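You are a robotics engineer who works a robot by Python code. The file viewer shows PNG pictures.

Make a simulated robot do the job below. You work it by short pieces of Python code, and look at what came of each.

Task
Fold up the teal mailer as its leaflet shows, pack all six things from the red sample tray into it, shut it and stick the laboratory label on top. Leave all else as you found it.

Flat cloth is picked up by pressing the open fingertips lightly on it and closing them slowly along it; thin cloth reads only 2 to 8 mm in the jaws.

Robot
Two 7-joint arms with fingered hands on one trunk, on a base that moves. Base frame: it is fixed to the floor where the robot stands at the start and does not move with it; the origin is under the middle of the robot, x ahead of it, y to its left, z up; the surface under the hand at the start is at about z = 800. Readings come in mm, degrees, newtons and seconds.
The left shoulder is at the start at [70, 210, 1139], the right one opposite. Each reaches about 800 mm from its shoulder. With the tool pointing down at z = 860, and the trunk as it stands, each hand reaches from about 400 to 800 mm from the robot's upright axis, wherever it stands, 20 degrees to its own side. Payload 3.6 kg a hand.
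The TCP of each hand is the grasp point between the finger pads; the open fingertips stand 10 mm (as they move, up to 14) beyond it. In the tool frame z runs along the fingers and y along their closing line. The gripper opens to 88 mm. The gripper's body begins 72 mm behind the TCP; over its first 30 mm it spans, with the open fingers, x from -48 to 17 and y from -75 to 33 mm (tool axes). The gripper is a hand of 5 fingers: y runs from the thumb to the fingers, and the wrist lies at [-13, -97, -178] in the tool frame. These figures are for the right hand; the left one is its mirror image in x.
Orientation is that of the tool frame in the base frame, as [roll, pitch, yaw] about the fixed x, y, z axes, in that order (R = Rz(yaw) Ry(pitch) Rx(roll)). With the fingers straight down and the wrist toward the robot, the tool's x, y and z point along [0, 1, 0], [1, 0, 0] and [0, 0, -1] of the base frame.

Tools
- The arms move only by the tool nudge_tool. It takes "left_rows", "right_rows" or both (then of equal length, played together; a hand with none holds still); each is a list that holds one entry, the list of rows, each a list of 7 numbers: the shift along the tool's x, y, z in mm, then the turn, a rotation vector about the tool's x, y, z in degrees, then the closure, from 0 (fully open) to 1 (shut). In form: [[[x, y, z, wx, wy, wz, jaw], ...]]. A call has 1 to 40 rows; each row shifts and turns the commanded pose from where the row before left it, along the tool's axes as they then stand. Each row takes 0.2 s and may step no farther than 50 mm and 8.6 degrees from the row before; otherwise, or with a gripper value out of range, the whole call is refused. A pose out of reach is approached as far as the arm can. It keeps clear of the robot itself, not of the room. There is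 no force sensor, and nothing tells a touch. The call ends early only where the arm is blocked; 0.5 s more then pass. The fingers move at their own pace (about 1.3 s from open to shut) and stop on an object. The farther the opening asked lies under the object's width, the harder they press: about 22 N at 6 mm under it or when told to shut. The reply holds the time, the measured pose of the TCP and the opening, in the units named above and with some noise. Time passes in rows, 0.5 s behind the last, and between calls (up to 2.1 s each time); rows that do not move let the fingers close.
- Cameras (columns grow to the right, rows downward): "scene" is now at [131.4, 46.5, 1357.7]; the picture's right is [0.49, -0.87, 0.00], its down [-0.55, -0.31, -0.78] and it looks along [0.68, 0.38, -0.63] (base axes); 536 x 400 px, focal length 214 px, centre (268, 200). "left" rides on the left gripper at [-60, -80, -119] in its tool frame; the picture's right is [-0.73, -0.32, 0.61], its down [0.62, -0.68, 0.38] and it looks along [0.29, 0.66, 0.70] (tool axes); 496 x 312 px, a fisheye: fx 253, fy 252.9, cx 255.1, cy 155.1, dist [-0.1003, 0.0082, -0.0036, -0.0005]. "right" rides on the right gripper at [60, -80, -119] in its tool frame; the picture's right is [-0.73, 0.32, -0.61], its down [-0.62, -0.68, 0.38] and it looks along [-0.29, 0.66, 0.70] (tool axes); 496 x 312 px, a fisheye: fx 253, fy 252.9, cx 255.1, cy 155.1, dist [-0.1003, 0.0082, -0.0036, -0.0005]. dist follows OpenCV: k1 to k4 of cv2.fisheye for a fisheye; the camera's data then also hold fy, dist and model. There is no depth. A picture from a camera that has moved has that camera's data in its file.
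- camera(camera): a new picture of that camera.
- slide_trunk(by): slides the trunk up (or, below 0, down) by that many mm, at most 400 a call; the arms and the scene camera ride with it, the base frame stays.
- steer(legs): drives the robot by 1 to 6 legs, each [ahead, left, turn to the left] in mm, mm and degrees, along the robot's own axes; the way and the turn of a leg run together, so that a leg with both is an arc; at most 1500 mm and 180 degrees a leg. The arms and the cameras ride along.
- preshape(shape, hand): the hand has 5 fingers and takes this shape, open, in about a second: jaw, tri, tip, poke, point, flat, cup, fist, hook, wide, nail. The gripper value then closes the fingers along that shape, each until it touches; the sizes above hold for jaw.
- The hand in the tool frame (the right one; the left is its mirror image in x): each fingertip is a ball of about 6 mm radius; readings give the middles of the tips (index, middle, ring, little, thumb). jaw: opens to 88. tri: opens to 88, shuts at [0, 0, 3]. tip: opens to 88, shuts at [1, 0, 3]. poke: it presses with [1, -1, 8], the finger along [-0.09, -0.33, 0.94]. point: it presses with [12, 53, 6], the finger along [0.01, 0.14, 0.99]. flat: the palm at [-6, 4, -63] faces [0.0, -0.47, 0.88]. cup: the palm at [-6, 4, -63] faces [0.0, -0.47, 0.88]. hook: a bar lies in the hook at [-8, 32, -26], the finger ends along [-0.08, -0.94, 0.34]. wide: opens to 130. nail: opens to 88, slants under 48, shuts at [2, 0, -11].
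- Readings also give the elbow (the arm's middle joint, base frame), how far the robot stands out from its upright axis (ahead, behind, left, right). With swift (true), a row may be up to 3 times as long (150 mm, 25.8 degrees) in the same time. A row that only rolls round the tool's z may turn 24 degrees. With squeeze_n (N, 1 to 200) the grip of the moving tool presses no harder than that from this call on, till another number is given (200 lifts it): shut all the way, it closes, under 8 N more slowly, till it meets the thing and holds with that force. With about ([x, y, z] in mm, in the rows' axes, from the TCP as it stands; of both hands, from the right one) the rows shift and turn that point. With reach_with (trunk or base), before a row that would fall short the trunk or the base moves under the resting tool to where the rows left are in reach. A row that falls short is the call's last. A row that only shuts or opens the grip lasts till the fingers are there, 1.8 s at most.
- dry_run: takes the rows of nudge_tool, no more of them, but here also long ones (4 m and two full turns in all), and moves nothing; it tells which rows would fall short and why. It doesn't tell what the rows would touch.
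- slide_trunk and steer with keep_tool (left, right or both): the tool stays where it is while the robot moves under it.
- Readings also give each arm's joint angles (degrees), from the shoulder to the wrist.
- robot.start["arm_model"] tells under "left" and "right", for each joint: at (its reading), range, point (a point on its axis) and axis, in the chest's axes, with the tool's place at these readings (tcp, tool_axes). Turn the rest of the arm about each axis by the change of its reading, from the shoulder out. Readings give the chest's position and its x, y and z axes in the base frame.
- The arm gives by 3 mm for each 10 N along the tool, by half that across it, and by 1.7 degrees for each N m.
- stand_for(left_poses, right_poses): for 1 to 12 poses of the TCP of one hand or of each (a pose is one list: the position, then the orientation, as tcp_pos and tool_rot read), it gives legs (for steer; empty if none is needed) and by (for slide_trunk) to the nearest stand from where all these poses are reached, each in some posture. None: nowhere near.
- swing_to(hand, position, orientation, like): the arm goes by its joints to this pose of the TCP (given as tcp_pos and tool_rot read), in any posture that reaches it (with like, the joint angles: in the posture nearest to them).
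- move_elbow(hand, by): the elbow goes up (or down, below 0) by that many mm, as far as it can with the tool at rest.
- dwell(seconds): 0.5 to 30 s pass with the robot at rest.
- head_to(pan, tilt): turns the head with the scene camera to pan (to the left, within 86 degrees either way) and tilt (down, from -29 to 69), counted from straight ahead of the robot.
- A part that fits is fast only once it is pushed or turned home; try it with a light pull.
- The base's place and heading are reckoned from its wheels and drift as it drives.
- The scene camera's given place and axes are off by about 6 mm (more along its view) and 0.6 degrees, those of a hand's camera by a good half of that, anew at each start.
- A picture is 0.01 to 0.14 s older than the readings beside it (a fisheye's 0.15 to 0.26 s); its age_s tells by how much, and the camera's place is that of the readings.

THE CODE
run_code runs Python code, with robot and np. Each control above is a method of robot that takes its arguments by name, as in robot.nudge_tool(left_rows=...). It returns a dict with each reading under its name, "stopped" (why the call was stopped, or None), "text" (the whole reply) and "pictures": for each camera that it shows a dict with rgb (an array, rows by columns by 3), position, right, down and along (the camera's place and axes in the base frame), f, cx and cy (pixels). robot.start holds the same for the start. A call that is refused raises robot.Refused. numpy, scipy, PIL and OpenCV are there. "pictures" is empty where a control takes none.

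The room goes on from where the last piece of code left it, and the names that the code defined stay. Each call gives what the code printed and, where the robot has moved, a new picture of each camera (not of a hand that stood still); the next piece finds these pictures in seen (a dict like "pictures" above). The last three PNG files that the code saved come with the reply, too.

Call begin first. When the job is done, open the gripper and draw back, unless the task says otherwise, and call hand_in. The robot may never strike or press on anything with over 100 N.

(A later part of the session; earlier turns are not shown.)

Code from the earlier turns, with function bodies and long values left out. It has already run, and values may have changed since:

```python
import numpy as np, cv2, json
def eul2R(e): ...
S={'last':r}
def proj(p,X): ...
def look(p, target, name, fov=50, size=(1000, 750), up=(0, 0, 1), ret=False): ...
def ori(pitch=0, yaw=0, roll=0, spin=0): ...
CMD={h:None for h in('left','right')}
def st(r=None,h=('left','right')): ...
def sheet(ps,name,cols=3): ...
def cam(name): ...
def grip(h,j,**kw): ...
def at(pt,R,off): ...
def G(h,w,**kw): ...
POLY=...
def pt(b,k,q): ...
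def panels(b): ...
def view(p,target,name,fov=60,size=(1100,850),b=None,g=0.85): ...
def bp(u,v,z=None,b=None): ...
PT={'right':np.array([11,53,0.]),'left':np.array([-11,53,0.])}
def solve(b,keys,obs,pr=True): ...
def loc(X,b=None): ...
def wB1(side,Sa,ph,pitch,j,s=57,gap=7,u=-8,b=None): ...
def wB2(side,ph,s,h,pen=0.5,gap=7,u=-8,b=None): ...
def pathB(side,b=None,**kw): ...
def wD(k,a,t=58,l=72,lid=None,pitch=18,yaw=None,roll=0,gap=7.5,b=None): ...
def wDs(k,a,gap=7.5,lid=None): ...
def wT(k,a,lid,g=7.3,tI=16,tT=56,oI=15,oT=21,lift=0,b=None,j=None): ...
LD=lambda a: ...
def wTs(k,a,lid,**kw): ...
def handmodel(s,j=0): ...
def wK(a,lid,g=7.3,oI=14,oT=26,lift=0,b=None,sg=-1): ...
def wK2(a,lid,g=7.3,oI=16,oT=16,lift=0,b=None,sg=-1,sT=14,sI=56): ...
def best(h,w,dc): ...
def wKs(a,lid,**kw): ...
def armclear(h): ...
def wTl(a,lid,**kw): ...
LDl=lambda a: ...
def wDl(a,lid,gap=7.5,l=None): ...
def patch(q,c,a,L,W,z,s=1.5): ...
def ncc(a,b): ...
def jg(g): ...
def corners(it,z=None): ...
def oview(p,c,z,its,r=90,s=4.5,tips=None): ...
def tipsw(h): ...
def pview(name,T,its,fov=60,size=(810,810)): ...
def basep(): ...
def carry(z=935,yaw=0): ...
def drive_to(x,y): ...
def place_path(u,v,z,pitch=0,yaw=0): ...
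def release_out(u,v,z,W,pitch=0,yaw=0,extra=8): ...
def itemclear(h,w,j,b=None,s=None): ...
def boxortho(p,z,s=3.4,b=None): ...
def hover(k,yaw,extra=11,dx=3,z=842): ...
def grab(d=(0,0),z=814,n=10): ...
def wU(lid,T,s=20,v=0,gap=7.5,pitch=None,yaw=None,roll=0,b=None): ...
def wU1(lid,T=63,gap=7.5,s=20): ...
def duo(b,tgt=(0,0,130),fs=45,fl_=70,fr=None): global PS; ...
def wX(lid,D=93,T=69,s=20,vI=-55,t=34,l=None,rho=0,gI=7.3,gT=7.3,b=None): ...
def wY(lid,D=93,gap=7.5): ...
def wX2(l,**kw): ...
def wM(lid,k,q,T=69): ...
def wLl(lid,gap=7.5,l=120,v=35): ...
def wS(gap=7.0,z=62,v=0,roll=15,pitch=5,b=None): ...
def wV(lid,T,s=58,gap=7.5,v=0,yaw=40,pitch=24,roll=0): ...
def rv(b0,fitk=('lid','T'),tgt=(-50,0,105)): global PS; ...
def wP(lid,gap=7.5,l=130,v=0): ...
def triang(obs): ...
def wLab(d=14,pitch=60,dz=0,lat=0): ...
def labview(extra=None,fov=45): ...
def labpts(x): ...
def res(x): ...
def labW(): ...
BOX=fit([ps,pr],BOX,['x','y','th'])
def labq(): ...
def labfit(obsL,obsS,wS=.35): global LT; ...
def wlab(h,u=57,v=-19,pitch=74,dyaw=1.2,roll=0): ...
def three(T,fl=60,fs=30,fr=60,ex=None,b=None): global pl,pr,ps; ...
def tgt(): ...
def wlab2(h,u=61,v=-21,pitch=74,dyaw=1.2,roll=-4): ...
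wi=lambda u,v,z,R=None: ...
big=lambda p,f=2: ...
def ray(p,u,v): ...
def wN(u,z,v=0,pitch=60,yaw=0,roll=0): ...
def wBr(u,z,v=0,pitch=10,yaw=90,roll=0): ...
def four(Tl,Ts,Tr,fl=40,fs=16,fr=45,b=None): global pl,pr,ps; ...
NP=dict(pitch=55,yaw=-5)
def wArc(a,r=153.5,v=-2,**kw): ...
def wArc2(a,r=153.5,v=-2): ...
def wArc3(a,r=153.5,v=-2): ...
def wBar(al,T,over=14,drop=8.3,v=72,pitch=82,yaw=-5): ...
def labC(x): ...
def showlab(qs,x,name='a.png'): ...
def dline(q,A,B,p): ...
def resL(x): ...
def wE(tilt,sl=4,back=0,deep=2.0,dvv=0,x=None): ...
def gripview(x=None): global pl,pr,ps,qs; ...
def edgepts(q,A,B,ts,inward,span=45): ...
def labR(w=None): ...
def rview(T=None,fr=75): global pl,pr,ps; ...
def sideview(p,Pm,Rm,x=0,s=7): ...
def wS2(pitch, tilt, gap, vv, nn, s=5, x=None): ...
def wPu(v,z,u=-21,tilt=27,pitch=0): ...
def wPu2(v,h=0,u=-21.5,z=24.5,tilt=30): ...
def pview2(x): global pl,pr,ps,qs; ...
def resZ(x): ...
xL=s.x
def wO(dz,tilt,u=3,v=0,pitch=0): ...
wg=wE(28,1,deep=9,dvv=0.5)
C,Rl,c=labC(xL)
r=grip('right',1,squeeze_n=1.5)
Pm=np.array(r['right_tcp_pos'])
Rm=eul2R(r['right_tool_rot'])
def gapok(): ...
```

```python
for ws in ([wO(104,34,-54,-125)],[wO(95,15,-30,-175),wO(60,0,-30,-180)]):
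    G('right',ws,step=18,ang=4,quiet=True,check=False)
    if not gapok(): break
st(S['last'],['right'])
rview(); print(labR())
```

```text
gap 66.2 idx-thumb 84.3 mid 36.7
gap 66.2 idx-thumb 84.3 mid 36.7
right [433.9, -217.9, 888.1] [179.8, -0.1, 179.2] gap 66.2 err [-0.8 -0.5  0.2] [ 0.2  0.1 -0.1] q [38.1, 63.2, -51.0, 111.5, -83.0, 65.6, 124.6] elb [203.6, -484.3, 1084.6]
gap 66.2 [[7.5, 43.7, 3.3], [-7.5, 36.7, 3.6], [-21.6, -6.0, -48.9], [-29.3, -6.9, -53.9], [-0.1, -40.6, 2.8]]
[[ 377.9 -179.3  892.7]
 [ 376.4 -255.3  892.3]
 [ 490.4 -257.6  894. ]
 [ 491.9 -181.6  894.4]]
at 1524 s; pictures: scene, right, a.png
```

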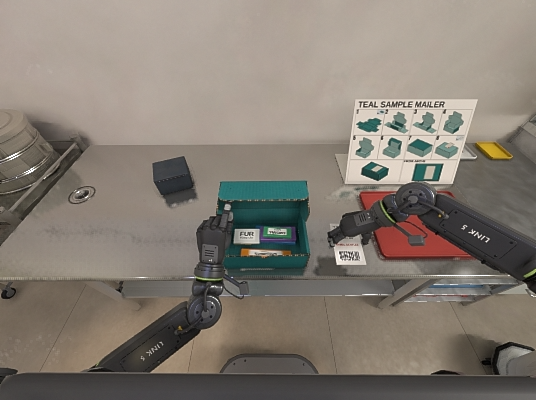

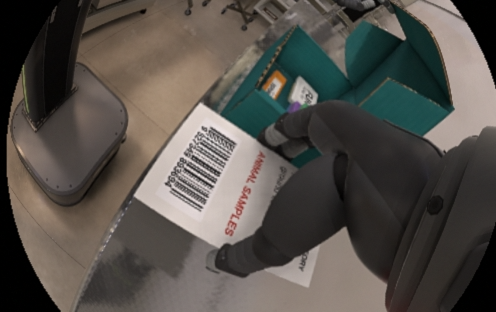

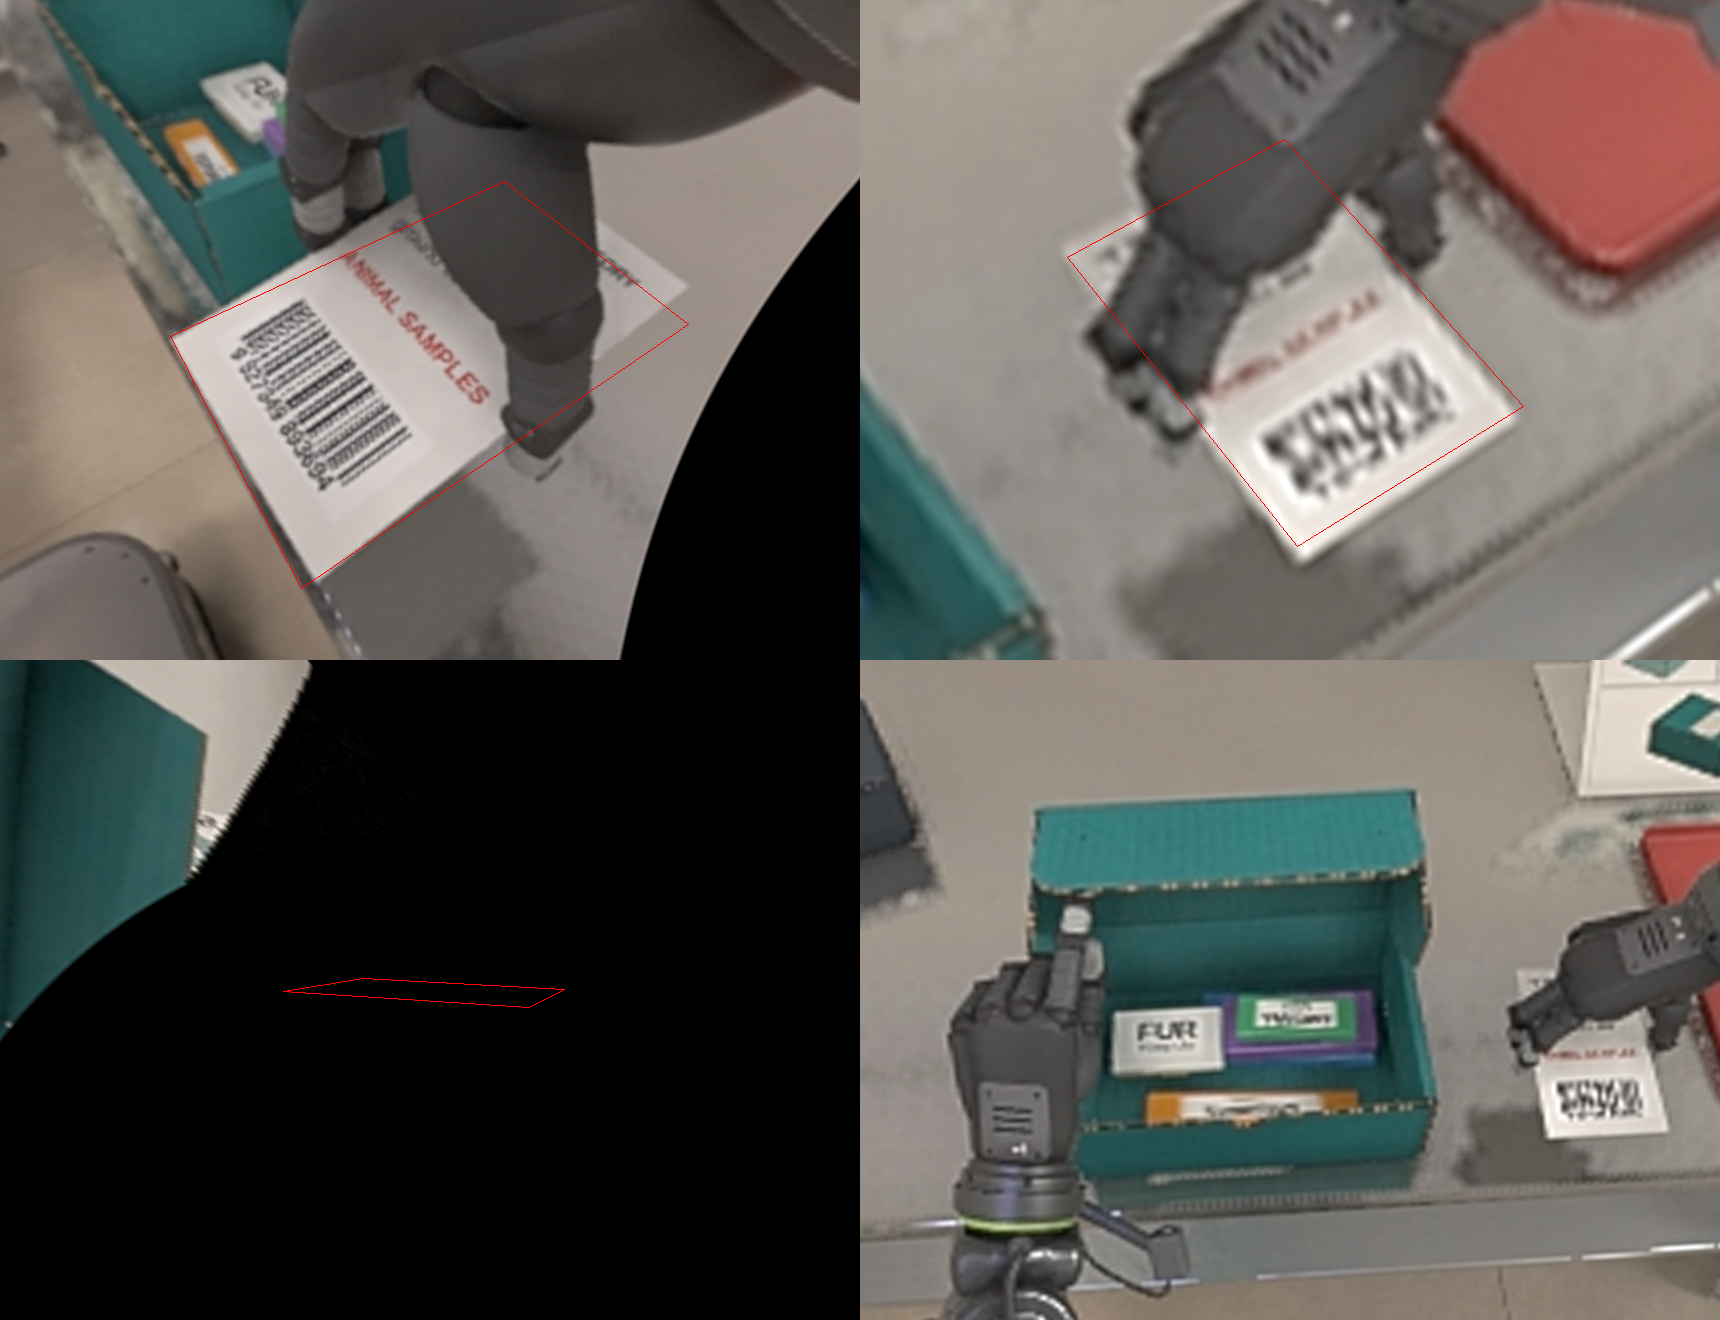

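```python
G('right',[wO(15,0,-5,-178)],step=15,ang=4,check=False); gapok()
```

```text
right [459.4, -214.7, 843.4] [179.8, -0.1, 179.2] gap 66.2 err [-0.3  0.3  0.5] [ 0.2  0.1 -0.1] q [37.5, 56.7, -53.3, 101.2, -85.4, 64.7, 118.7] elb [220.2, -460.9, 1061.2]
gap 66.2 idx-thumb 84.3 mid 36.7
at 1525 s; pictures: scene, right, left
```

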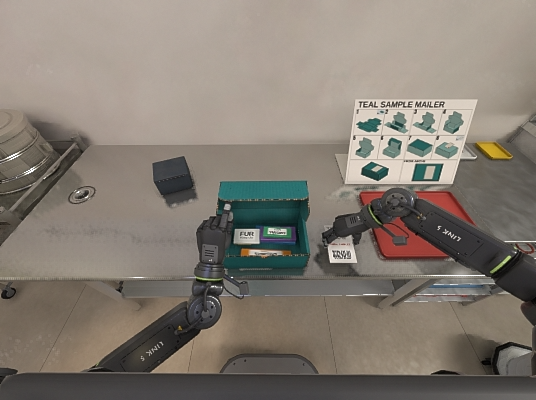

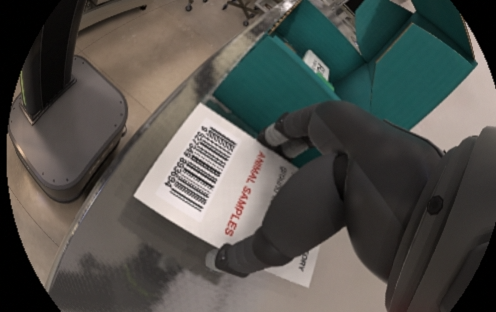

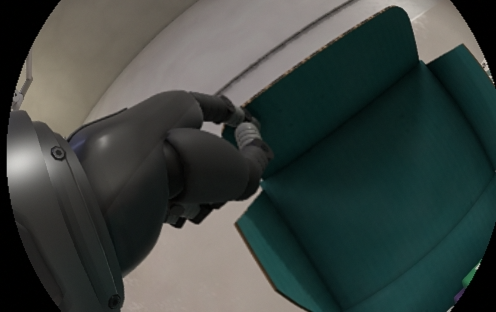

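```python
print(loc(tipsw('left')[0]), loc(pt(BOX,'T',(78,0,0))))
for al,T in [(76,60),(74,63),(70,70),(66,76),(63,80),(58,80),(50,80)]:
    w,bb=wBar(al,T); print(al,T,loc(pt(bb,'T',(78,0,0))).round(1),w[0].round(1))
pl=cam('left'); ps=cam('scene'); pr=cam('right')
sheet([view(pl,pt(BOX,'DL',(30,60,0)),None,fov=70,size=(860,660),b=BOX,g=.7),view(ps,bp(0,0,930),None,fov=34,size=(860,660),b=BOX),view(pr,bp(40,-108,930),None,fov=50,size=(860,660),b=BOX,g=.7),view(pr,bp(40,-108,930),None,fov=50,size=(860,660),g=.7)],'a.png',2)
print(panels(BOX).keys())
```

```text
[-16.   75.2 234.2] [-31.8   0.  248.6]
76 60 [-31.5   0.  249. ] [455.1  86.9 989.3]
74 63 [-38.1   0.  241.1] [448.5  86.8 981.3]
70 70 [-49.4   0.  223. ] [437.3  86.6 963.2]
66 76 [-57.8   0.  205.6] [428.8  86.4 945.8]
63 80 [-62.6   0.  193. ] [424.   86.3 933.2]
58 80 [-71.6   0.  180.2] [415.   86.2 920.4]
50 80 [-83.6   0.  158.2] [403.   86.  898.4]
dict_keys(['base', 'F', 'B', 'FL', 'FR', 'BL', 'BR', 'lid', 'DL', 'DR', 'T', 'SL', 'ML', 'IL', 'SR', 'MR', 'IR', 'slot0', 'slot1', 'slot2', 'slot3'])
at 1525 s; pictures: a.png
```

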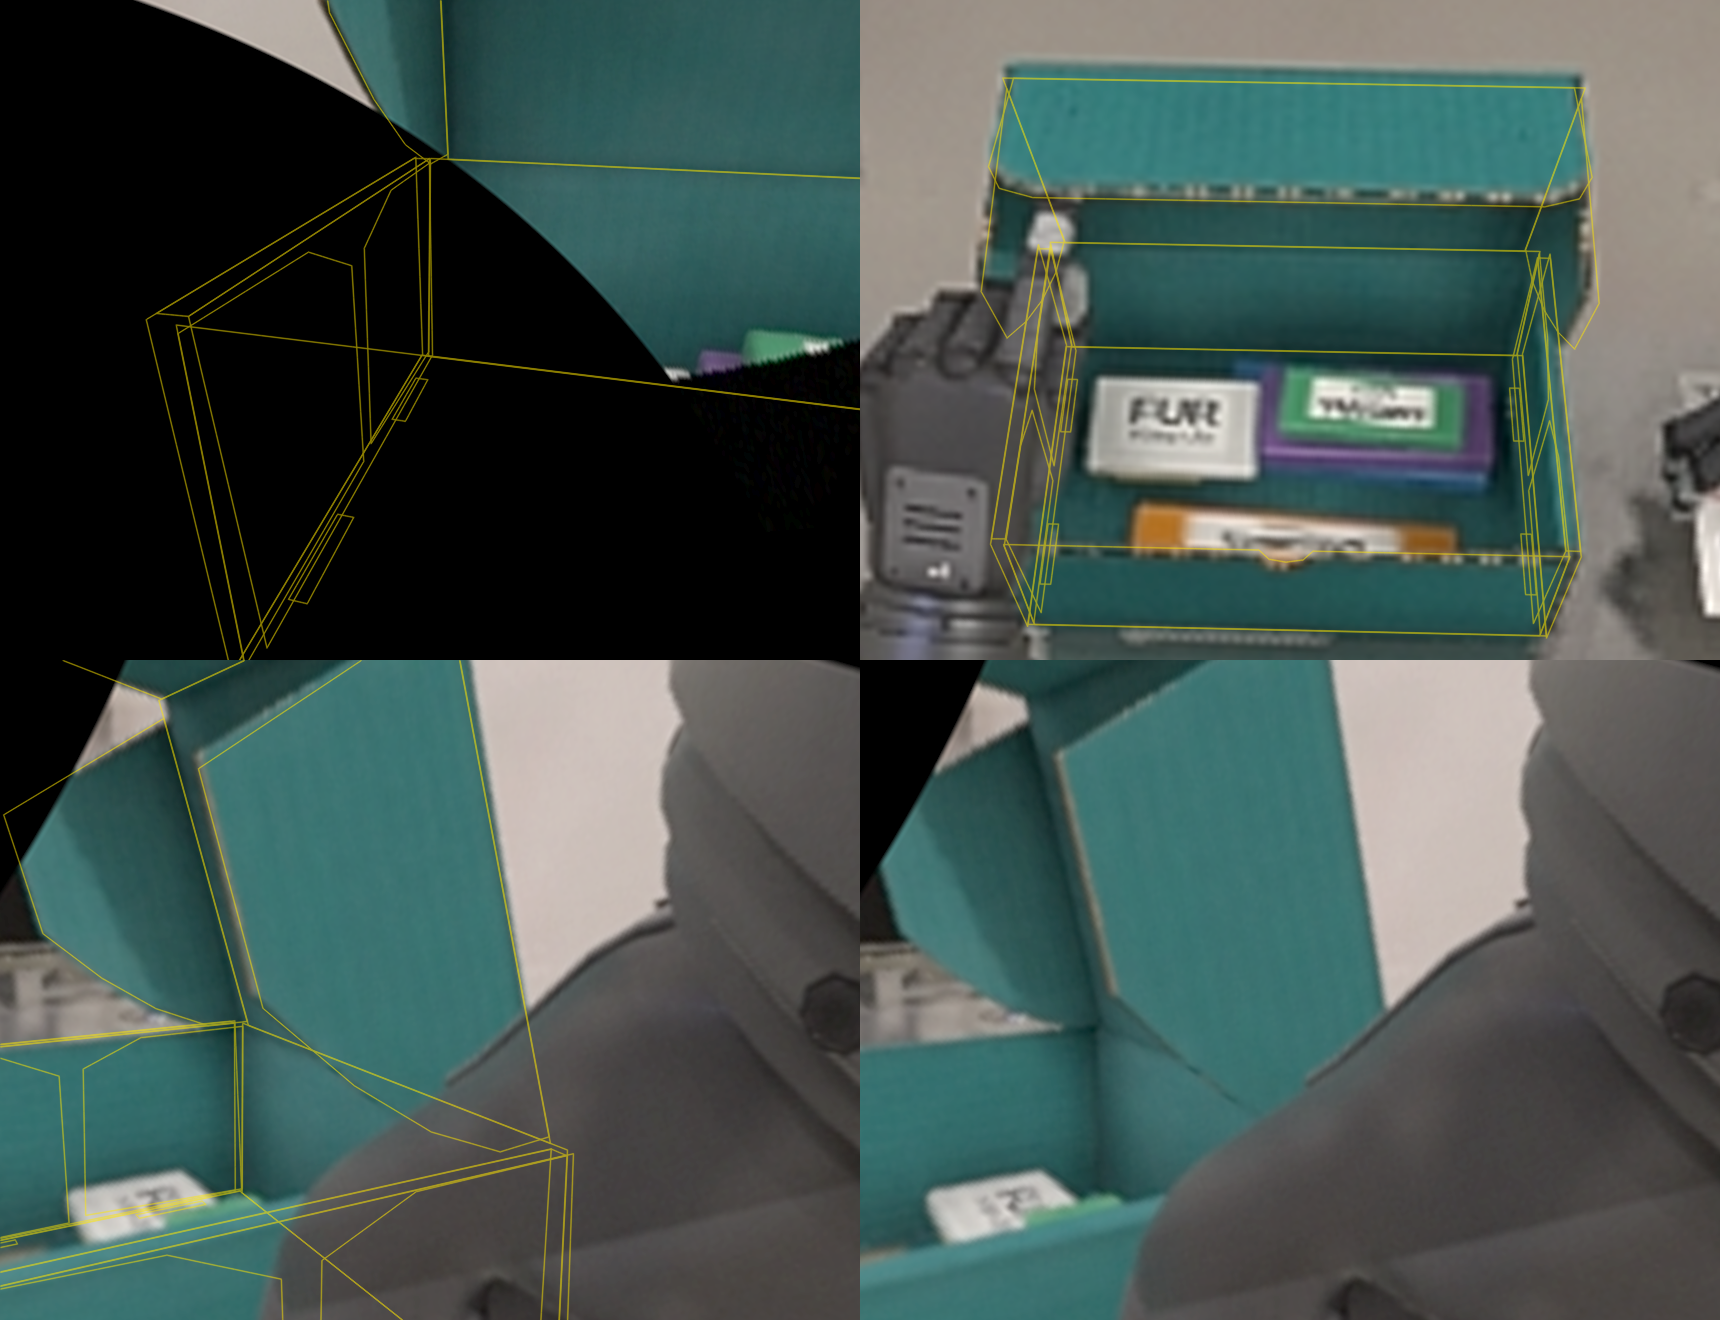

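```python
ws=[wBar(al,T,over=16,drop=11,v=75)[0] for al,T in [(74,63),(70,70),(66,76),(62,80),(57,80)]]
G('left',ws,step=6,ang=3)
def lv(b=None):
    global pl,ps,pr
    pl=cam('left'); ps=cam('scene'); pr=cam('right')
    sheet([view(pl,bp(20,40,940),None,fov=90,size=(860,660),b=b,g=.7),view(ps,bp(0,0,930),None,fov=34,size=(860,660),b=b),view(pr,bp(0,-108,930),None,fov=60,size=(860,660),b=b,g=.7),view(pr,labR().mean(0),None,fov=80,size=(860,660),g=.7)],'a.png',2); gapok()
lv()
```

```text
left [415.6, 89.7, 914.5] [98.0, 0.1, 86.1] gap 0.0 err [ 0.3  0.5 -0.5] [-0.1  0.   0.1] q [-10.8, 32.0, -51.1, 111.3, -119.7, -63.6, 120.9] elb [61.1, 347.2, 925.3]
gap 66.2 idx-thumb 84.3 mid 36.7
at 1529 s; pictures: scene, left, a.png
```

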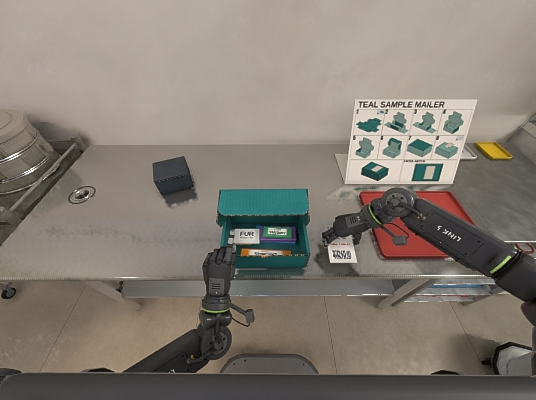

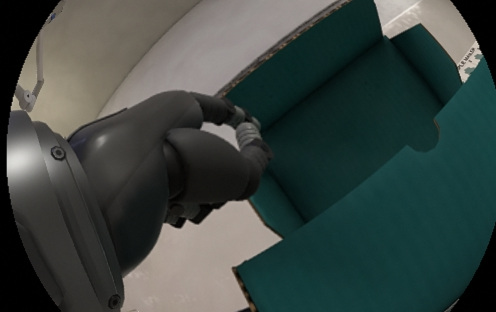

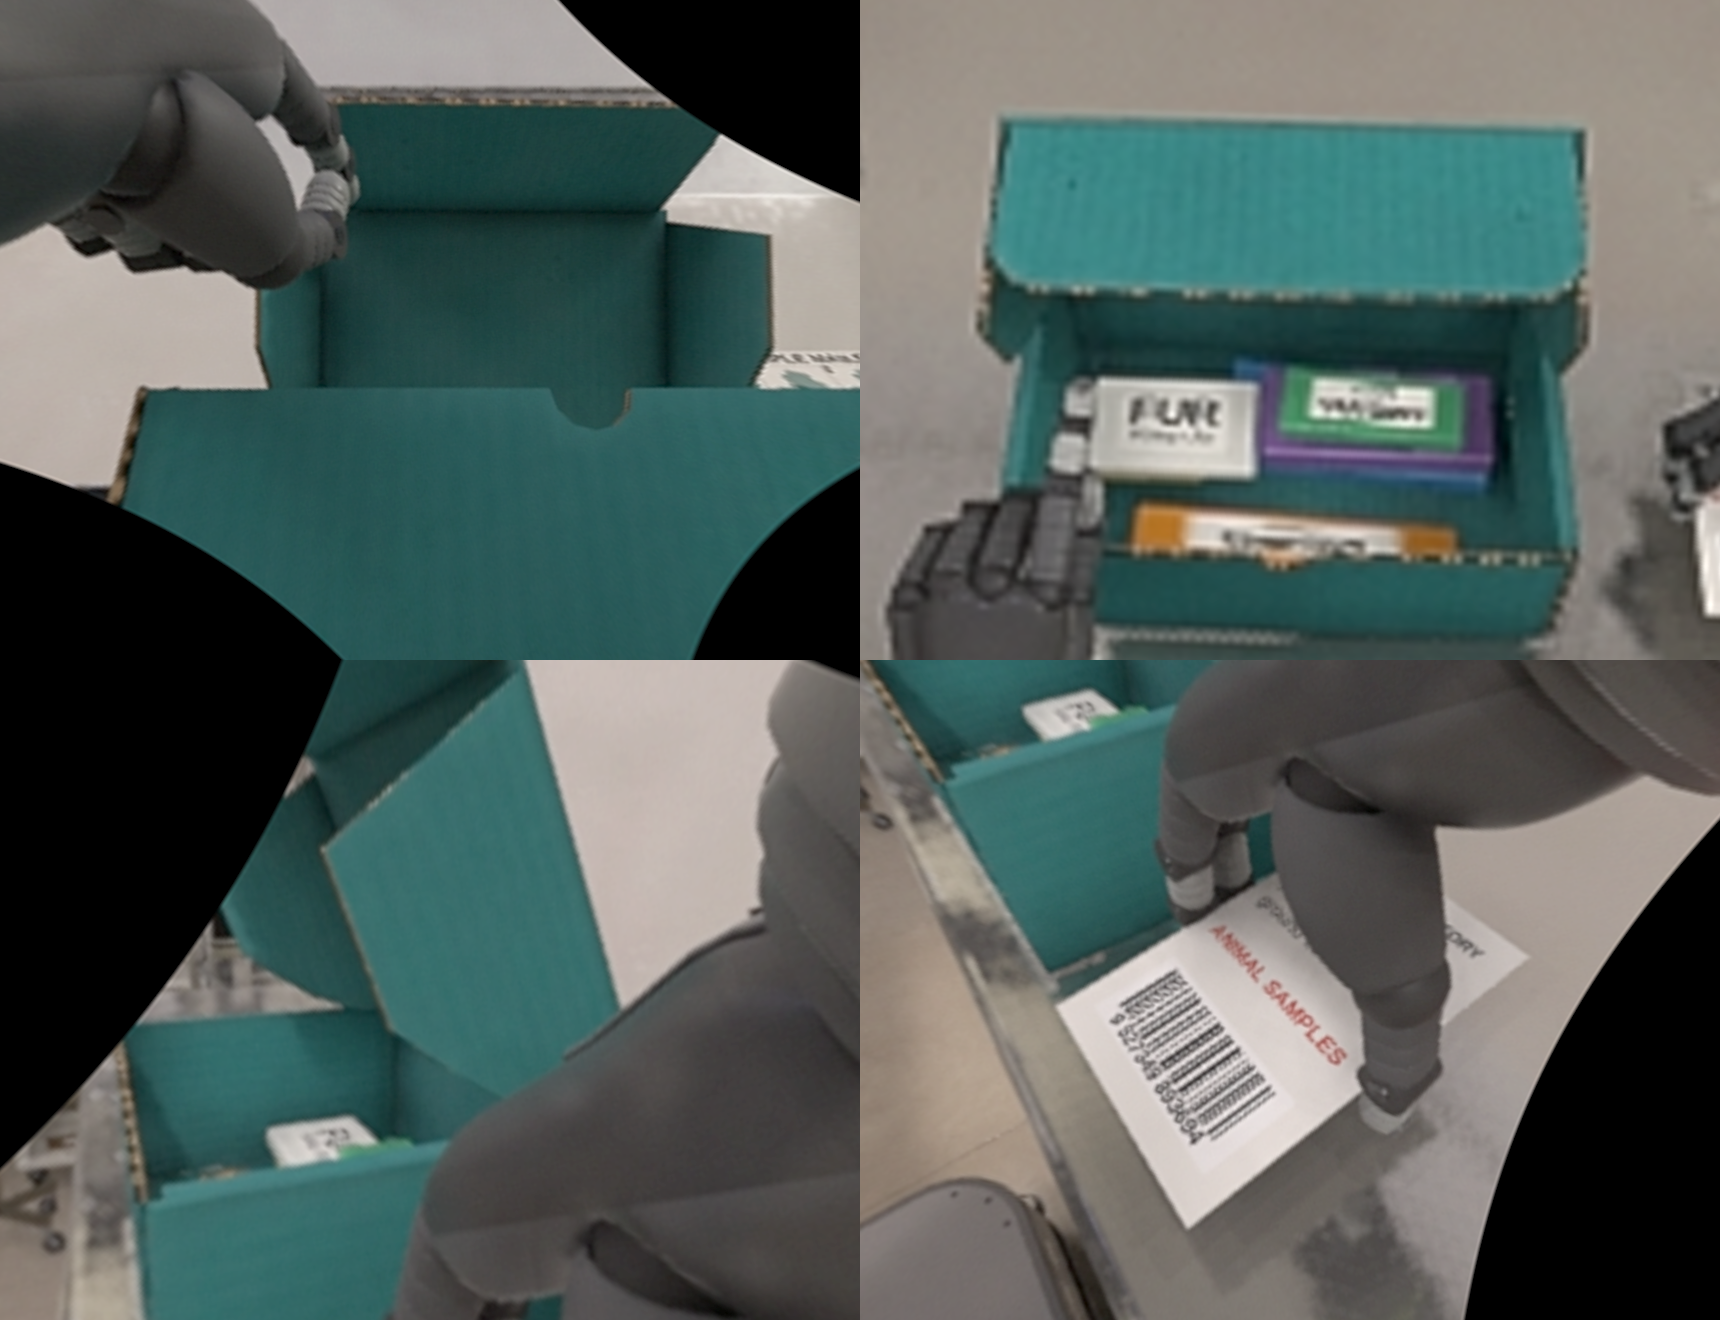

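```python
b=dict(BOX,lid=26,T=70,DL=82,DR=82)
print(POLY['DL'],POLY['T'])
ql=look(pl,bp(20,40,940),None,fov=90,size=(860,660)); qs=look(ps,bp(0,0,930),None,fov=34,size=(860,660)); qr=look(pr,bp(0,-108,930),None,fov=60,size=(860,660))
for k in ('DL','DR'):
    for P in POLY[k]: print(k,P,proj(ql,pt(b,k,P)).round(0),proj(qs,pt(b,k,P)).round(0),proj(qr,pt(b,k,P)).round(0))
sheet([view(pl,bp(20,40,940),None,fov=90,size=(860,660),b=b,g=.7),view(ps,bp(0,0,930),None,fov=34,size=(860,660),b=b),view(pr,bp(0,-108,930),None,fov=60,size=(860,660),b=b,g=.7),view(ps,bp(40,0,910),None,fov=26,size=(860,660))],'a.png',2)
```

```text
[(0, -2), (18, -6), (38, -21), (56, -41), (73, -66), (73, -116), (0, -141)] [(0, -104), (60, -102), (73, -96), (78, -84), (78, 84), (73, 96), (60, 102), (0, 104)]
DL (0, -2) [317. 446.] [204. 241.] [404. 343.]
DL (18, -6) [305. 448.] [195. 276.] [374. 350.]
DL (38, -21) [290. 432.] [181. 311.] [333. 343.]
DL (56, -41) [273. 401.] [164. 342.] [289. 326.]
DL (73, -66) [254. 352.] [145. 371.] [241. 299.]
DL (73, -116) [254. 238.] [117. 350.] [198. 215.]
DL (0, -141) [317. 218.] [141. 148.] [305. 116.]
DR (0, 2) [665. 447.] [665. 250.] [649. 446.]
DR (18, 6) [687. 449.] [672. 285.] [608. 467.]
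DR (38, 21) [715. 433.] [684. 321.] [549. 462.]
DR (56, 41) [746. 403.] [698. 353.] [480. 439.]
DR (73, 66) [782. 356.] [715. 383.] [399. 394.]
DR (73, 116) [786. 244.] [740. 363.] [319. 218.]
DR (0, 141) [671. 223.] [723. 158.] [504.  23.]
at 1529 s; pictures: a.png
```

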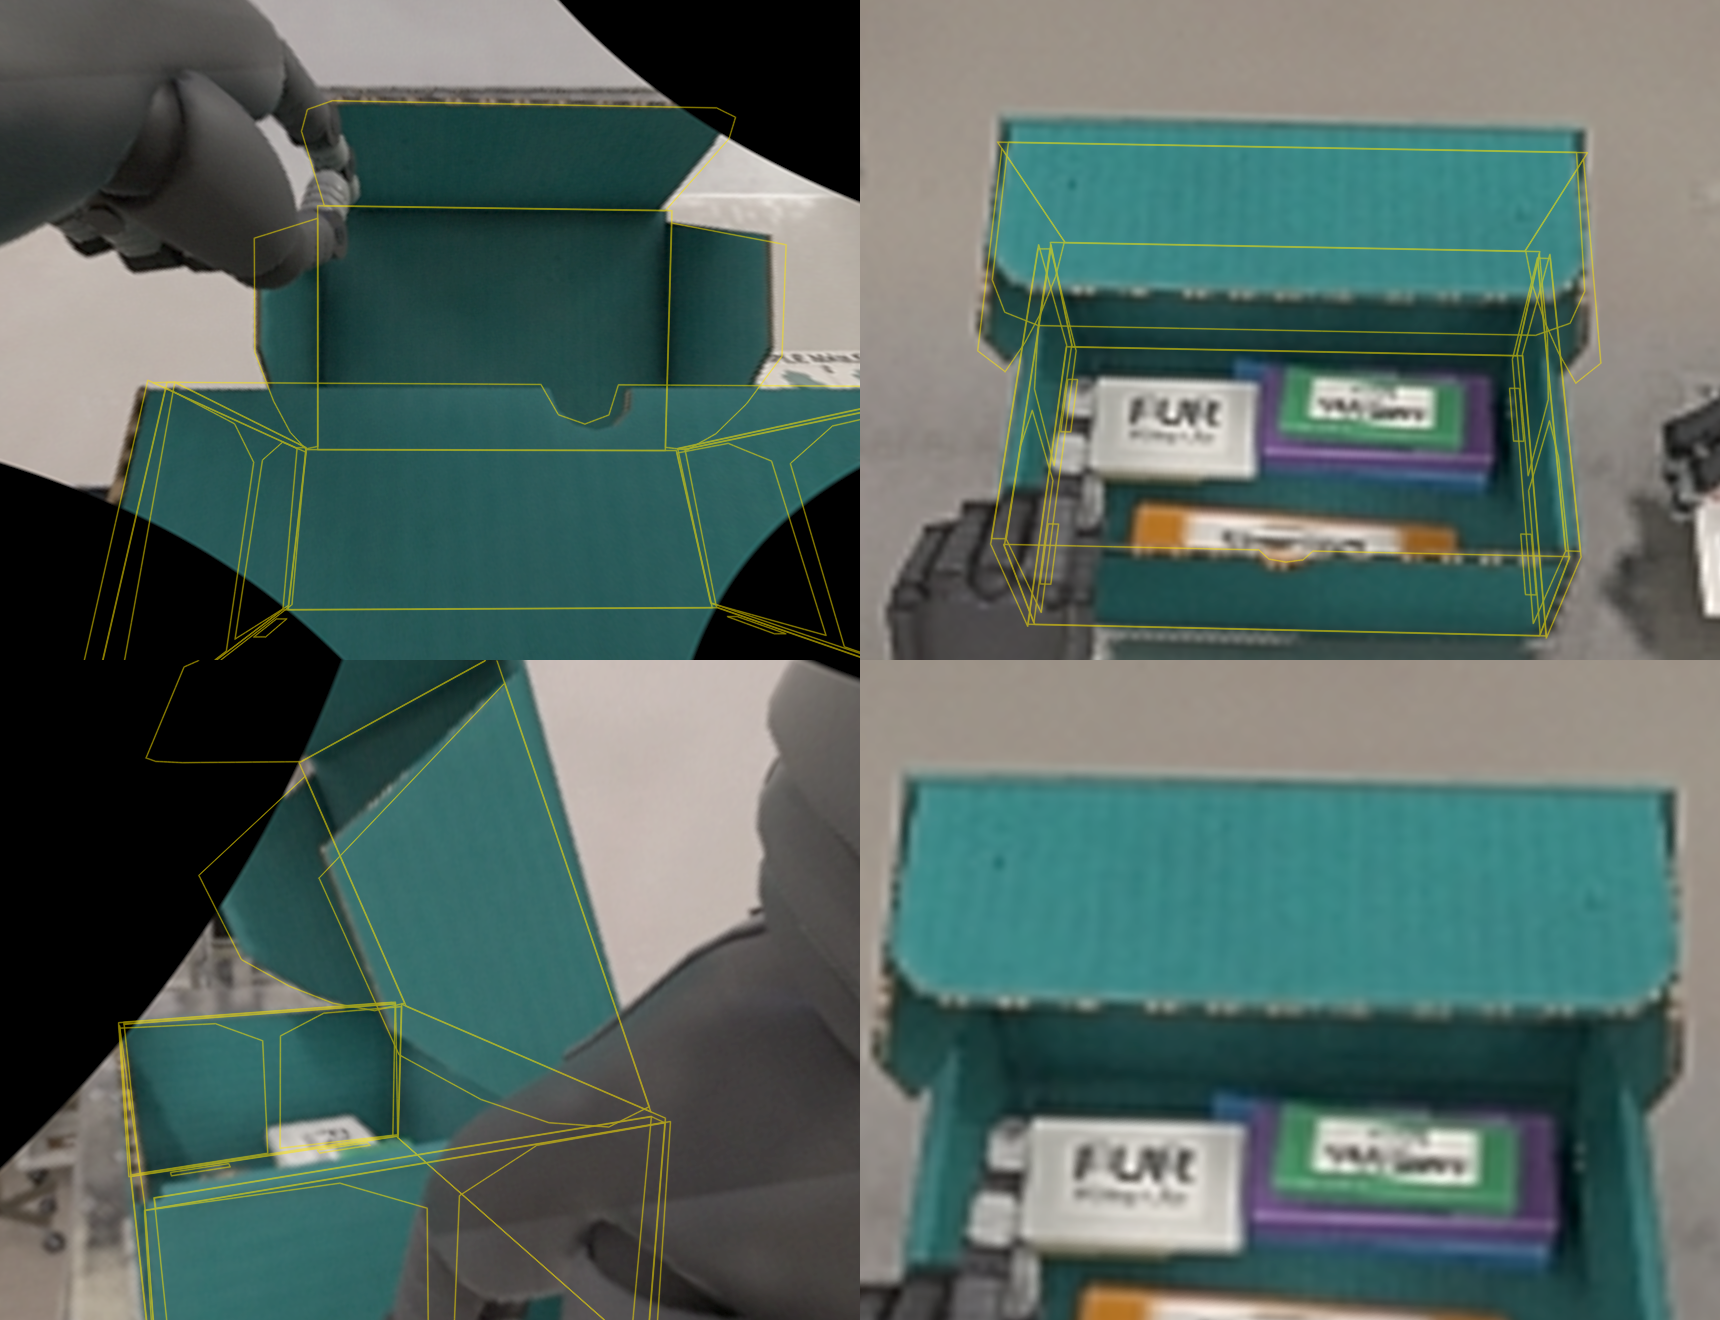

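```python
obs=[(ql,'DR',(73,116),(771,236)),(ql,'DR',(73,66),(771,350)),(ql,'DL',(73,-66),(258,350)),(qr,'DR',(73,116),(323,188)),(qr,'DR',(73,66),(388,368)),
(qs,'lid',(148.5,108),(142,119)),(qs,'lid',(148.5,-108),(725,131)),(qs,'T',(78,0),(430,296)),(qs,'DL',(73,-116),(120,328)),(qs,'DR',(73,116),(728,338))]
print([ (k,q,proj(p,pt(b,k,q)).round(0)) for p,k,q,uv in obs])
b=solve(b,['lid','T','DL','DR'],obs)
for k in('DL','DR'):
    for P in POLY[k]: print(k,P,loc(pt(b,k,P)).round(1))
print(loc(pt(b,'ML',(0,0,0))),loc(pt(b,'IL',(0,0,0))))
```

```text
[('DR', (73, 116), array([786., 244.])), ('DR', (73, 66), array([782., 356.])), ('DL', (73, -66), array([254., 352.])), ('DR', (73, 116), array([319., 218.])), ('DR', (73, 66), array([399., 394.])), ('lid', (148.5, 108), array([137., 142.])), ('lid', (148.5, -108), array([727., 152.])), ('T', (78, 0), array([426., 330.])), ('DL', (73, -116), array([117., 350.])), ('DR', (73, 116), array([740., 363.]))]
{'lid': 22.7, 'T': 69.0, 'DL': 82.7, 'DR': 85.9} res [-6.8  1.8 -5.7 -3.9  1.5 -7.7  5.6  4.4  8.7  3.2 -3.4  0.9  1.5 -0.7 -3.6  0.  -1.7  3.5  1.2  6.5]
DL (0, -2) [ 78.7 108.   85.3]
DL (18, -6) [ 60.6 110.3  82.7]
DL (38, -21) [ 36.7 112.8  89.7]
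DL (56, -41) [ 12.9 115.1 102.1]
DL (73, -66) [-11.7 117.3 119.5]
DL (73, -116) [-29.4 117.3 166.3]
DL (0, -141) [ 29.5 108.  215.3]
DR (0, 2) [  78.7 -108.    85.3]
DR (18, 6) [  60.5 -109.3   82.7]
DR (38, 21) [  36.5 -110.7   89.7]
DR (56, 41) [  12.7 -112.   102. ]
DR (73, 66) [ -12.  -113.3  119.4]
DR (73, 116) [ -29.8 -113.3  166.2]
DR (0, 141) [  29.5 -108.   215.3]
[ -0.  120.2  84. ] [ -0.  114.2  84.1]
at 1529 s; pictures: none, as the robot has not moved
```

```python
BOX.update(lid=b['lid'],T=b['T'],DL=b['DL'],DR=b['DR'])
def wTk(al,T,s=52,gap=7.5,v=0,pitch=58,yaw=-5):
    bb=dict(BOX,lid=92-al,T=T); return at(pt(bb,'T',(s,v,-gap)),ori(pitch,BOX['th']+yaw),PT['left']),bb
print(NP,PT,S['last']['left_fingertips'])
for al,T in [(69.3,69),(60,76),(50,84),(42,92),(36,100),(33,106),(30,107),(26,106),(22,104),(15,98),(0,88)]:
    w,bb=wTk(al,T); print(al,T,'tip',loc(pt(bb,'T',(78,0,0))).round(1),'finger',loc(pt(bb,'T',(52,0,-7.5))).round(1),w[0].round(0))
print(loc(pt(BOX,'F',(84,0,0))))
ws=[wN(-100,801+170,v=60,pitch=78,yaw=-5),wN(-95,801+250,v=30,pitch=66,yaw=-5),wTk(69.3,69,gap=25)[0]]
G('left',ws+[wTk(al,T)[0] for al,T in [(69.3,69),(60,76),(50,84),(42,92),(36,100),(33,106),(30,107),(26,106),(22,104)]],dry=True)
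```

```text
{'pitch': 55, 'yaw': -5} {'right': array([11., 53.,  0.]), 'left': array([-11.,  53.,   0.])} [[-11.1, 53.5, -0.6], [8.6, -5.2, -48.3], [20.8, -8.0, -52.4], [30.8, -7.8, -56.0], [-14.9, 26.0, -23.4]]
69.3 69 tip [-51.1   0.  222.8] finger [-25.    0.  230.1] [428.  16. 986.]
60 76 tip [-69.8   0.  190.6] finger [-46.9   0.  204.9] [406.  16. 961.]
50 84 tip [-80.7   0.  153.6] finger [-63.3   0.  174.3] [390.  16. 930.]
42 92 tip [-81.1   0.  123.1] finger [-70.1   0.  147.8] [383.  15. 904.]
36 100 tip [-74.9   0.  100.6] finger [-70.3   0.  127.3] [383.  15. 883.]
33 106 tip [-67.9   0.   89.7] finger [-67.5   0.  116.8] [386.  15. 873.]
30 107 tip [-66.7   0.   81.7] finger [-68.2  -0.  108.7] [385.  15. 865.]
26 106 tip [-67.6   0.   71.7] finger [-70.5   0.   98.6] [383.  15. 855.]
22 104 tip [-69.1   0.   61.8] finger [-72.9   0.   88.6] [380.  15. 845.]
15 98 tip [-73.5   0.   44.5] finger [-77.8   0.   71.2] [375.  15. 827.]
0 88 tip [-71.8   0.    5.5] finger [-78.4   0.   31.7] [375.  15. 788.]
[-77.2   0.   84. ]
17 rows: ['every row is in reach']
at 1529 s; pictures: scene
```

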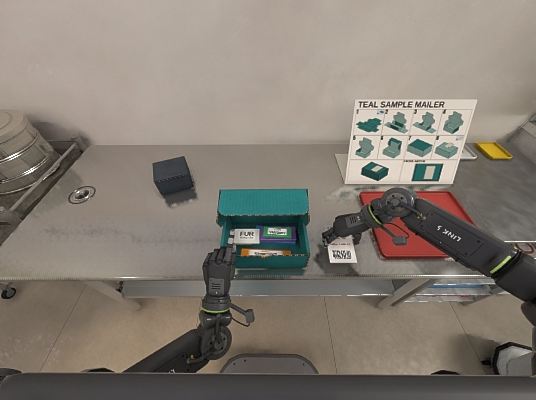

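```python
def wTk(al,T,s=57,gap=7.5,v=0,pitch=None,yaw=-5):
    if pitch is None: pitch=np.interp(al,[35,69],[58,52])
    bb=dict(BOX,lid=92-al,T=T); return at(pt(bb,'T',(s,v,-gap)),ori(pitch,BOX['th']+yaw),PT['left']),bb
ws=[wN(-100,801+175,v=60,pitch=78,yaw=-5),wN(-92,801+255,v=25,pitch=62,yaw=-5),wTk(69.3,69,gap=26)[0]]
G('left',ws,step=20,ang=4)
G('left',[wTk(69.3,69,gap=10)[0]],step=8)
def lv(b=None,zc=930):
    global pl,ps,pr
    pl=cam('left'); ps=cam('scene'); pr=cam('right')
    sheet([view(pl,tipsw('left')[0]+[0,0,-30],None,fov=80,size=(860,660),b=b,g=.7),view(ps,bp(0,0,zc),None,fov=36,size=(860,660),b=b),view(pr,bp(-20,-108,zc),None,fov=60,size=(860,660),b=b,g=.7),view(ps,bp(0,0,zc),None,fov=36,size=(860,660))],'a.png',2); gapok(); print('L tip',loc(tipsw('left')[0]).round(1))
lv(BOX)
```

```text
["left hand would fall short: row 8, 9, 10, 11 (row 8: the arm would meet the robot's body; short by 7.0 mm and 1.0 degrees; another posture of the arm reaches the last pose; with reach_with the robot looks for a place from which the rows are in reach)"]
Traceback (most recent call last):
  File "code361", line 5, in <module>
    G('left',ws,step=20,ang=4)
    ~^^^^^^^^^^^^^^^^^^^^^^^^^
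  File "code16", line 13, in G
    def G(h,w,**kw): return go(**{('L' if h=='left' else 'R'):w},**kw)
                            ~~^^^^^^^^^^^^^^^^^^^^^^^^^^^^^^^^^^^^^^^^
  File "code40", line 14, in go
    print([l for l in d['text'].split('\n') if 'fingertips' not in l]); raise Short('dry run fails at chunk %d'%s)
                                                                        ^^^^^^^^^^^^^^^^^^^^^^^^^^^^^^^^^^^^^^^^^^
Short: dry run fails at chunk 0
at 1529 s; pictures: scene
```

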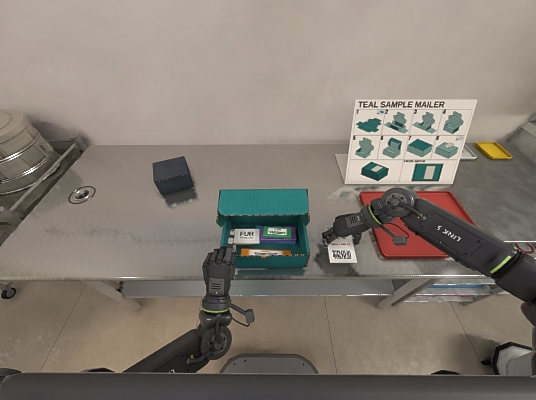

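```python
seq=[(69.3,69),(60,76),(50,84),(42,92),(36,100),(33,105),(30,106),(27,105)]
for yaw,v,p0 in [(-20,10,56),(-30,10,54),(-20,30,56),(-5,30,58)]:
    f=lambda al,T,**k: wTk(al,T,v=-v,yaw=yaw,pitch=np.interp(al,[35,69],[58,p0]),**k)[0]
    ws=[wN(-95,801+175,v=60,pitch=78,yaw=(yaw-5)/2),wN(-85,801+248,v=40,pitch=68,yaw=yaw),f(69.3,69,gap=22)]
    print(yaw,v,loc(ws[-1][0]+ws[-1][1]@PT['left']).round(0)); G('left',ws+[f(*a) for a in seq],dry=True,step=20,ang=4)
```

```text
-20 10 [-30. -10. 245.]
23 rows: ['every row is in reach']
-30 10 [-30. -10. 245.]
24 rows: ['every row is in reach']
-20 30 [-30. -30. 245.]
24 rows: ['every row is in reach']
-5 30 [-30. -30. 245.]
24 rows: ['every row is in reach']
at 1529 s; pictures: scene
```

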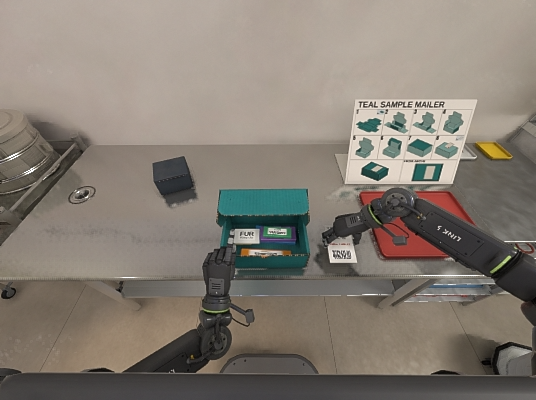

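```python
def wTk(al,T,s=57,gap=7.5,v=0,pitch=None,yaw=-15):
    if pitch is None: pitch=np.interp(al,[35,69],[58,55])
    bb=dict(BOX,lid=92-al,T=T); return at(pt(bb,'T',(s,v,-gap)),ori(pitch,BOX['th']+yaw),PT['left']),bb
def lv(b=None,zc=930):
    global pl,ps,pr
    pl=cam('left'); ps=cam('scene'); pr=cam('right')
    sheet([view(pl,tipsw('left')[0]+[0,0,-30],None,fov=80,size=(860,660),b=b,g=.7),view(ps,bp(0,0,zc),None,fov=36,size=(860,660),b=b),view(pr,bp(-20,-108,zc),None,fov=60,size=(860,660),b=b,g=.7),view(ps,bp(0,0,zc),None,fov=36,size=(860,660))],'a.png',2); gapok(); print('L tip',loc(tipsw('left')[0]).round(1))
ws=[wN(-95,801+175,v=60,pitch=78,yaw=-10),wN(-85,801+250,v=40,pitch=68,yaw=-15),wTk(69.3,69,gap=24)[0]]
G('left',ws,step=20,ang=4)
G('left',[wTk(69.3,69,gap=10)[0]],step=8)
lv(BOX)
```

```text
left [424.1, 22.1, 1003.6] [125.1, 0.1, 75.9] gap 0.0 err [ 0.4  0.9 -0.6] [-0.1  0.1 -0.1] q [-6.2, 23.9, -47.7, 143.0, -51.6, -50.0, 51.4] elb [83.8, 304.9, 903.8]
left [421.7, 21.1, 991.8] [125.1, 0.1, 75.9] gap 0.0 err [-1.9 -0.1  1.6] [-0.1  0.1 -0.1] q [-8.2, 24.3, -47.2, 141.2, -54.6, -47.5, 54.4] elb [73.0, 309.1, 907.1]
gap 66.2 idx-thumb 84.3 mid 36.7
L tip [-32.1  -0.1 234.9]
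at 1533 s; pictures: scene, left, a.png
```

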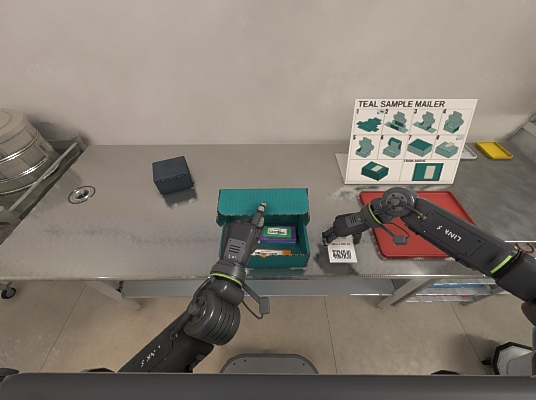

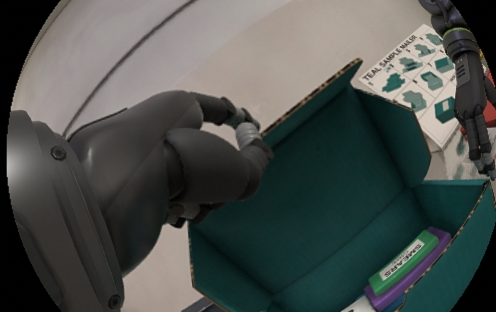

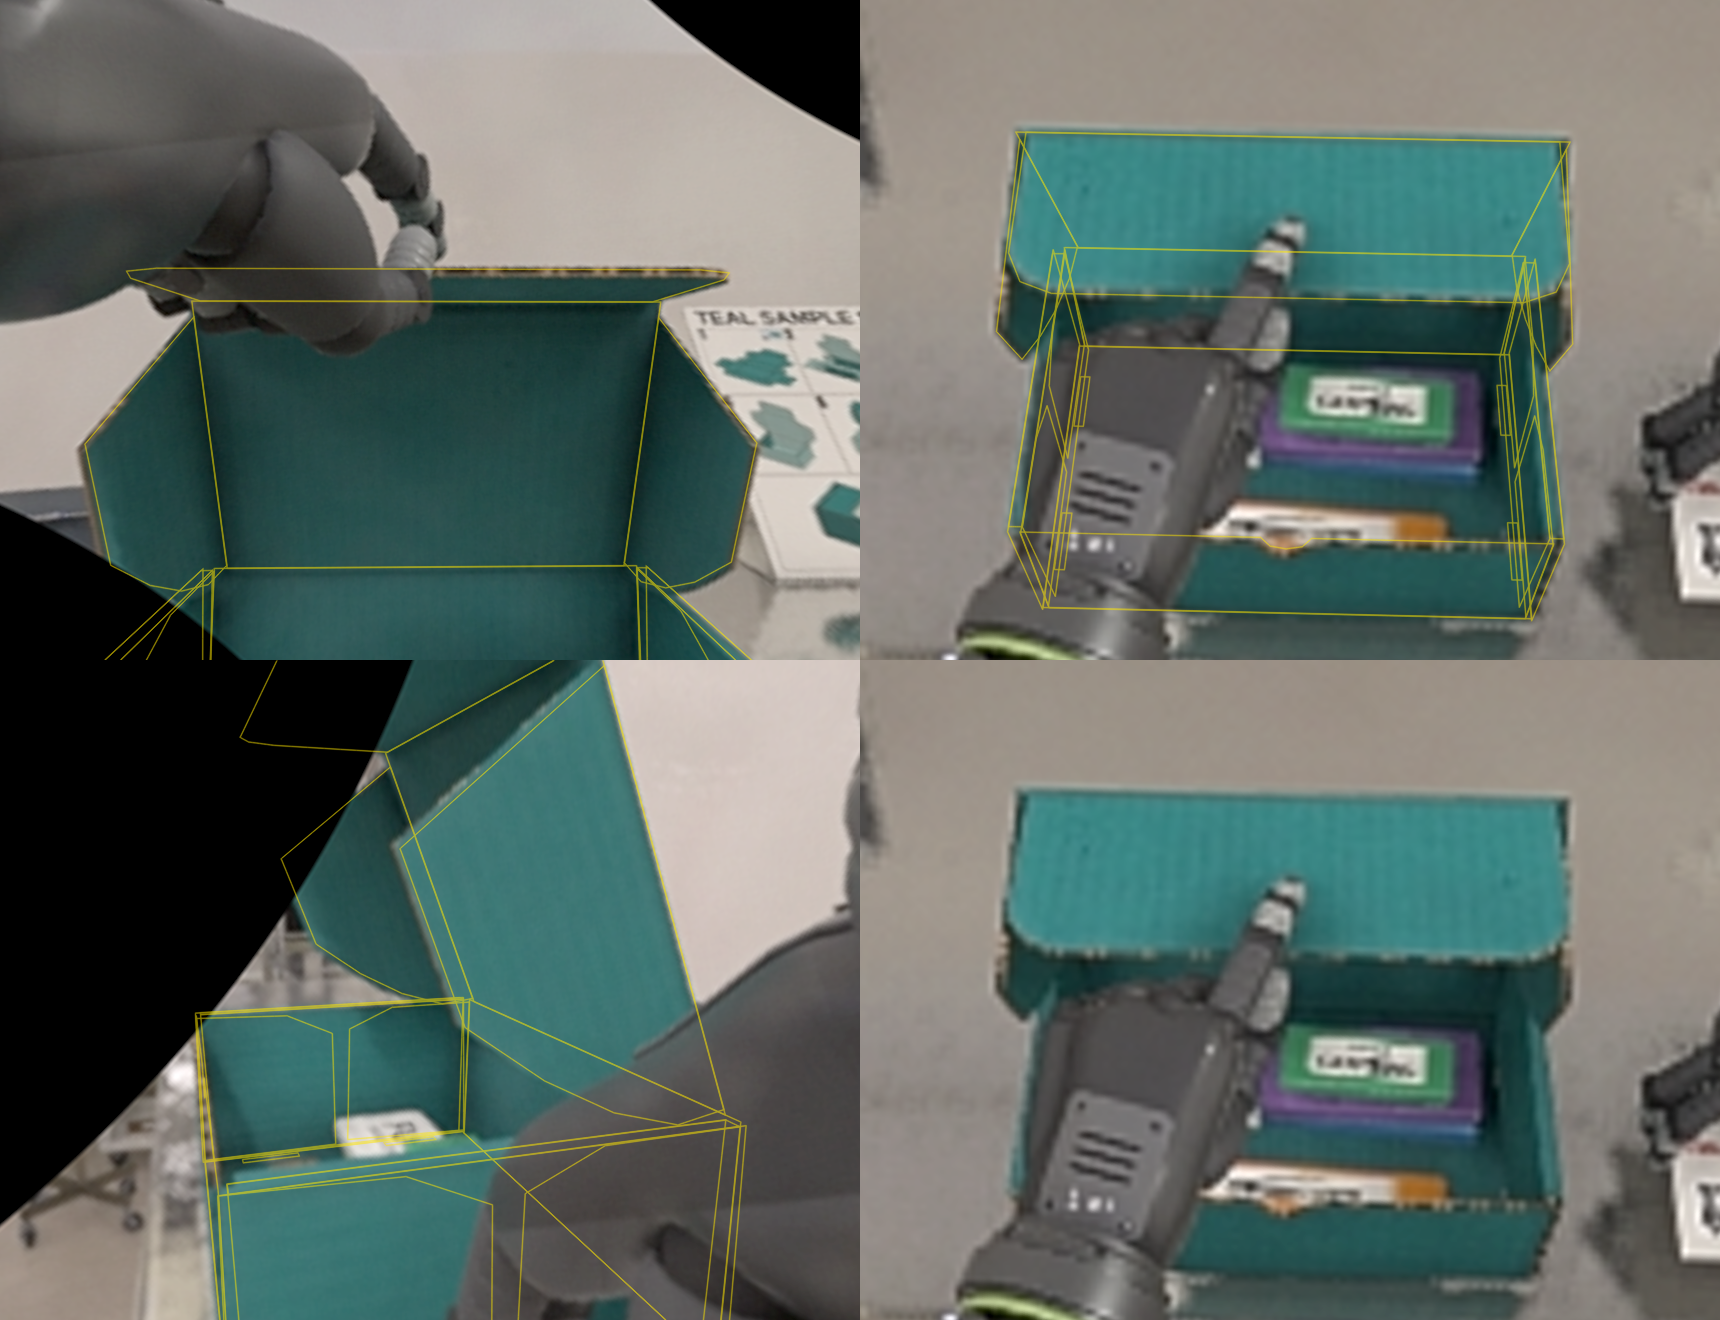

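```python
ws=[wTk(al,T) for al,T in [(69.3,69),(65,73),(60,77),(54,82)]]
G('left',[w[0] for w in ws],step=5,ang=3)
lv(ws[-1][1])
```

```text
left [390.8, 22.3, 940.2] [123.5, 0.0, 76.0] gap 0.0 err [-2.1  1.9 -0.1] [-0.  -0.2 -0. ] q [-18.4, 25.9, -47.4, 134.8, -76.4, -40.0, 73.3] elb [23.4, 317.5, 917.4]
gap 66.2 idx-thumb 84.3 mid 36.7
L tip [-63.8   1.2 184.7]
at 1536 s; pictures: scene, left, a.png
```

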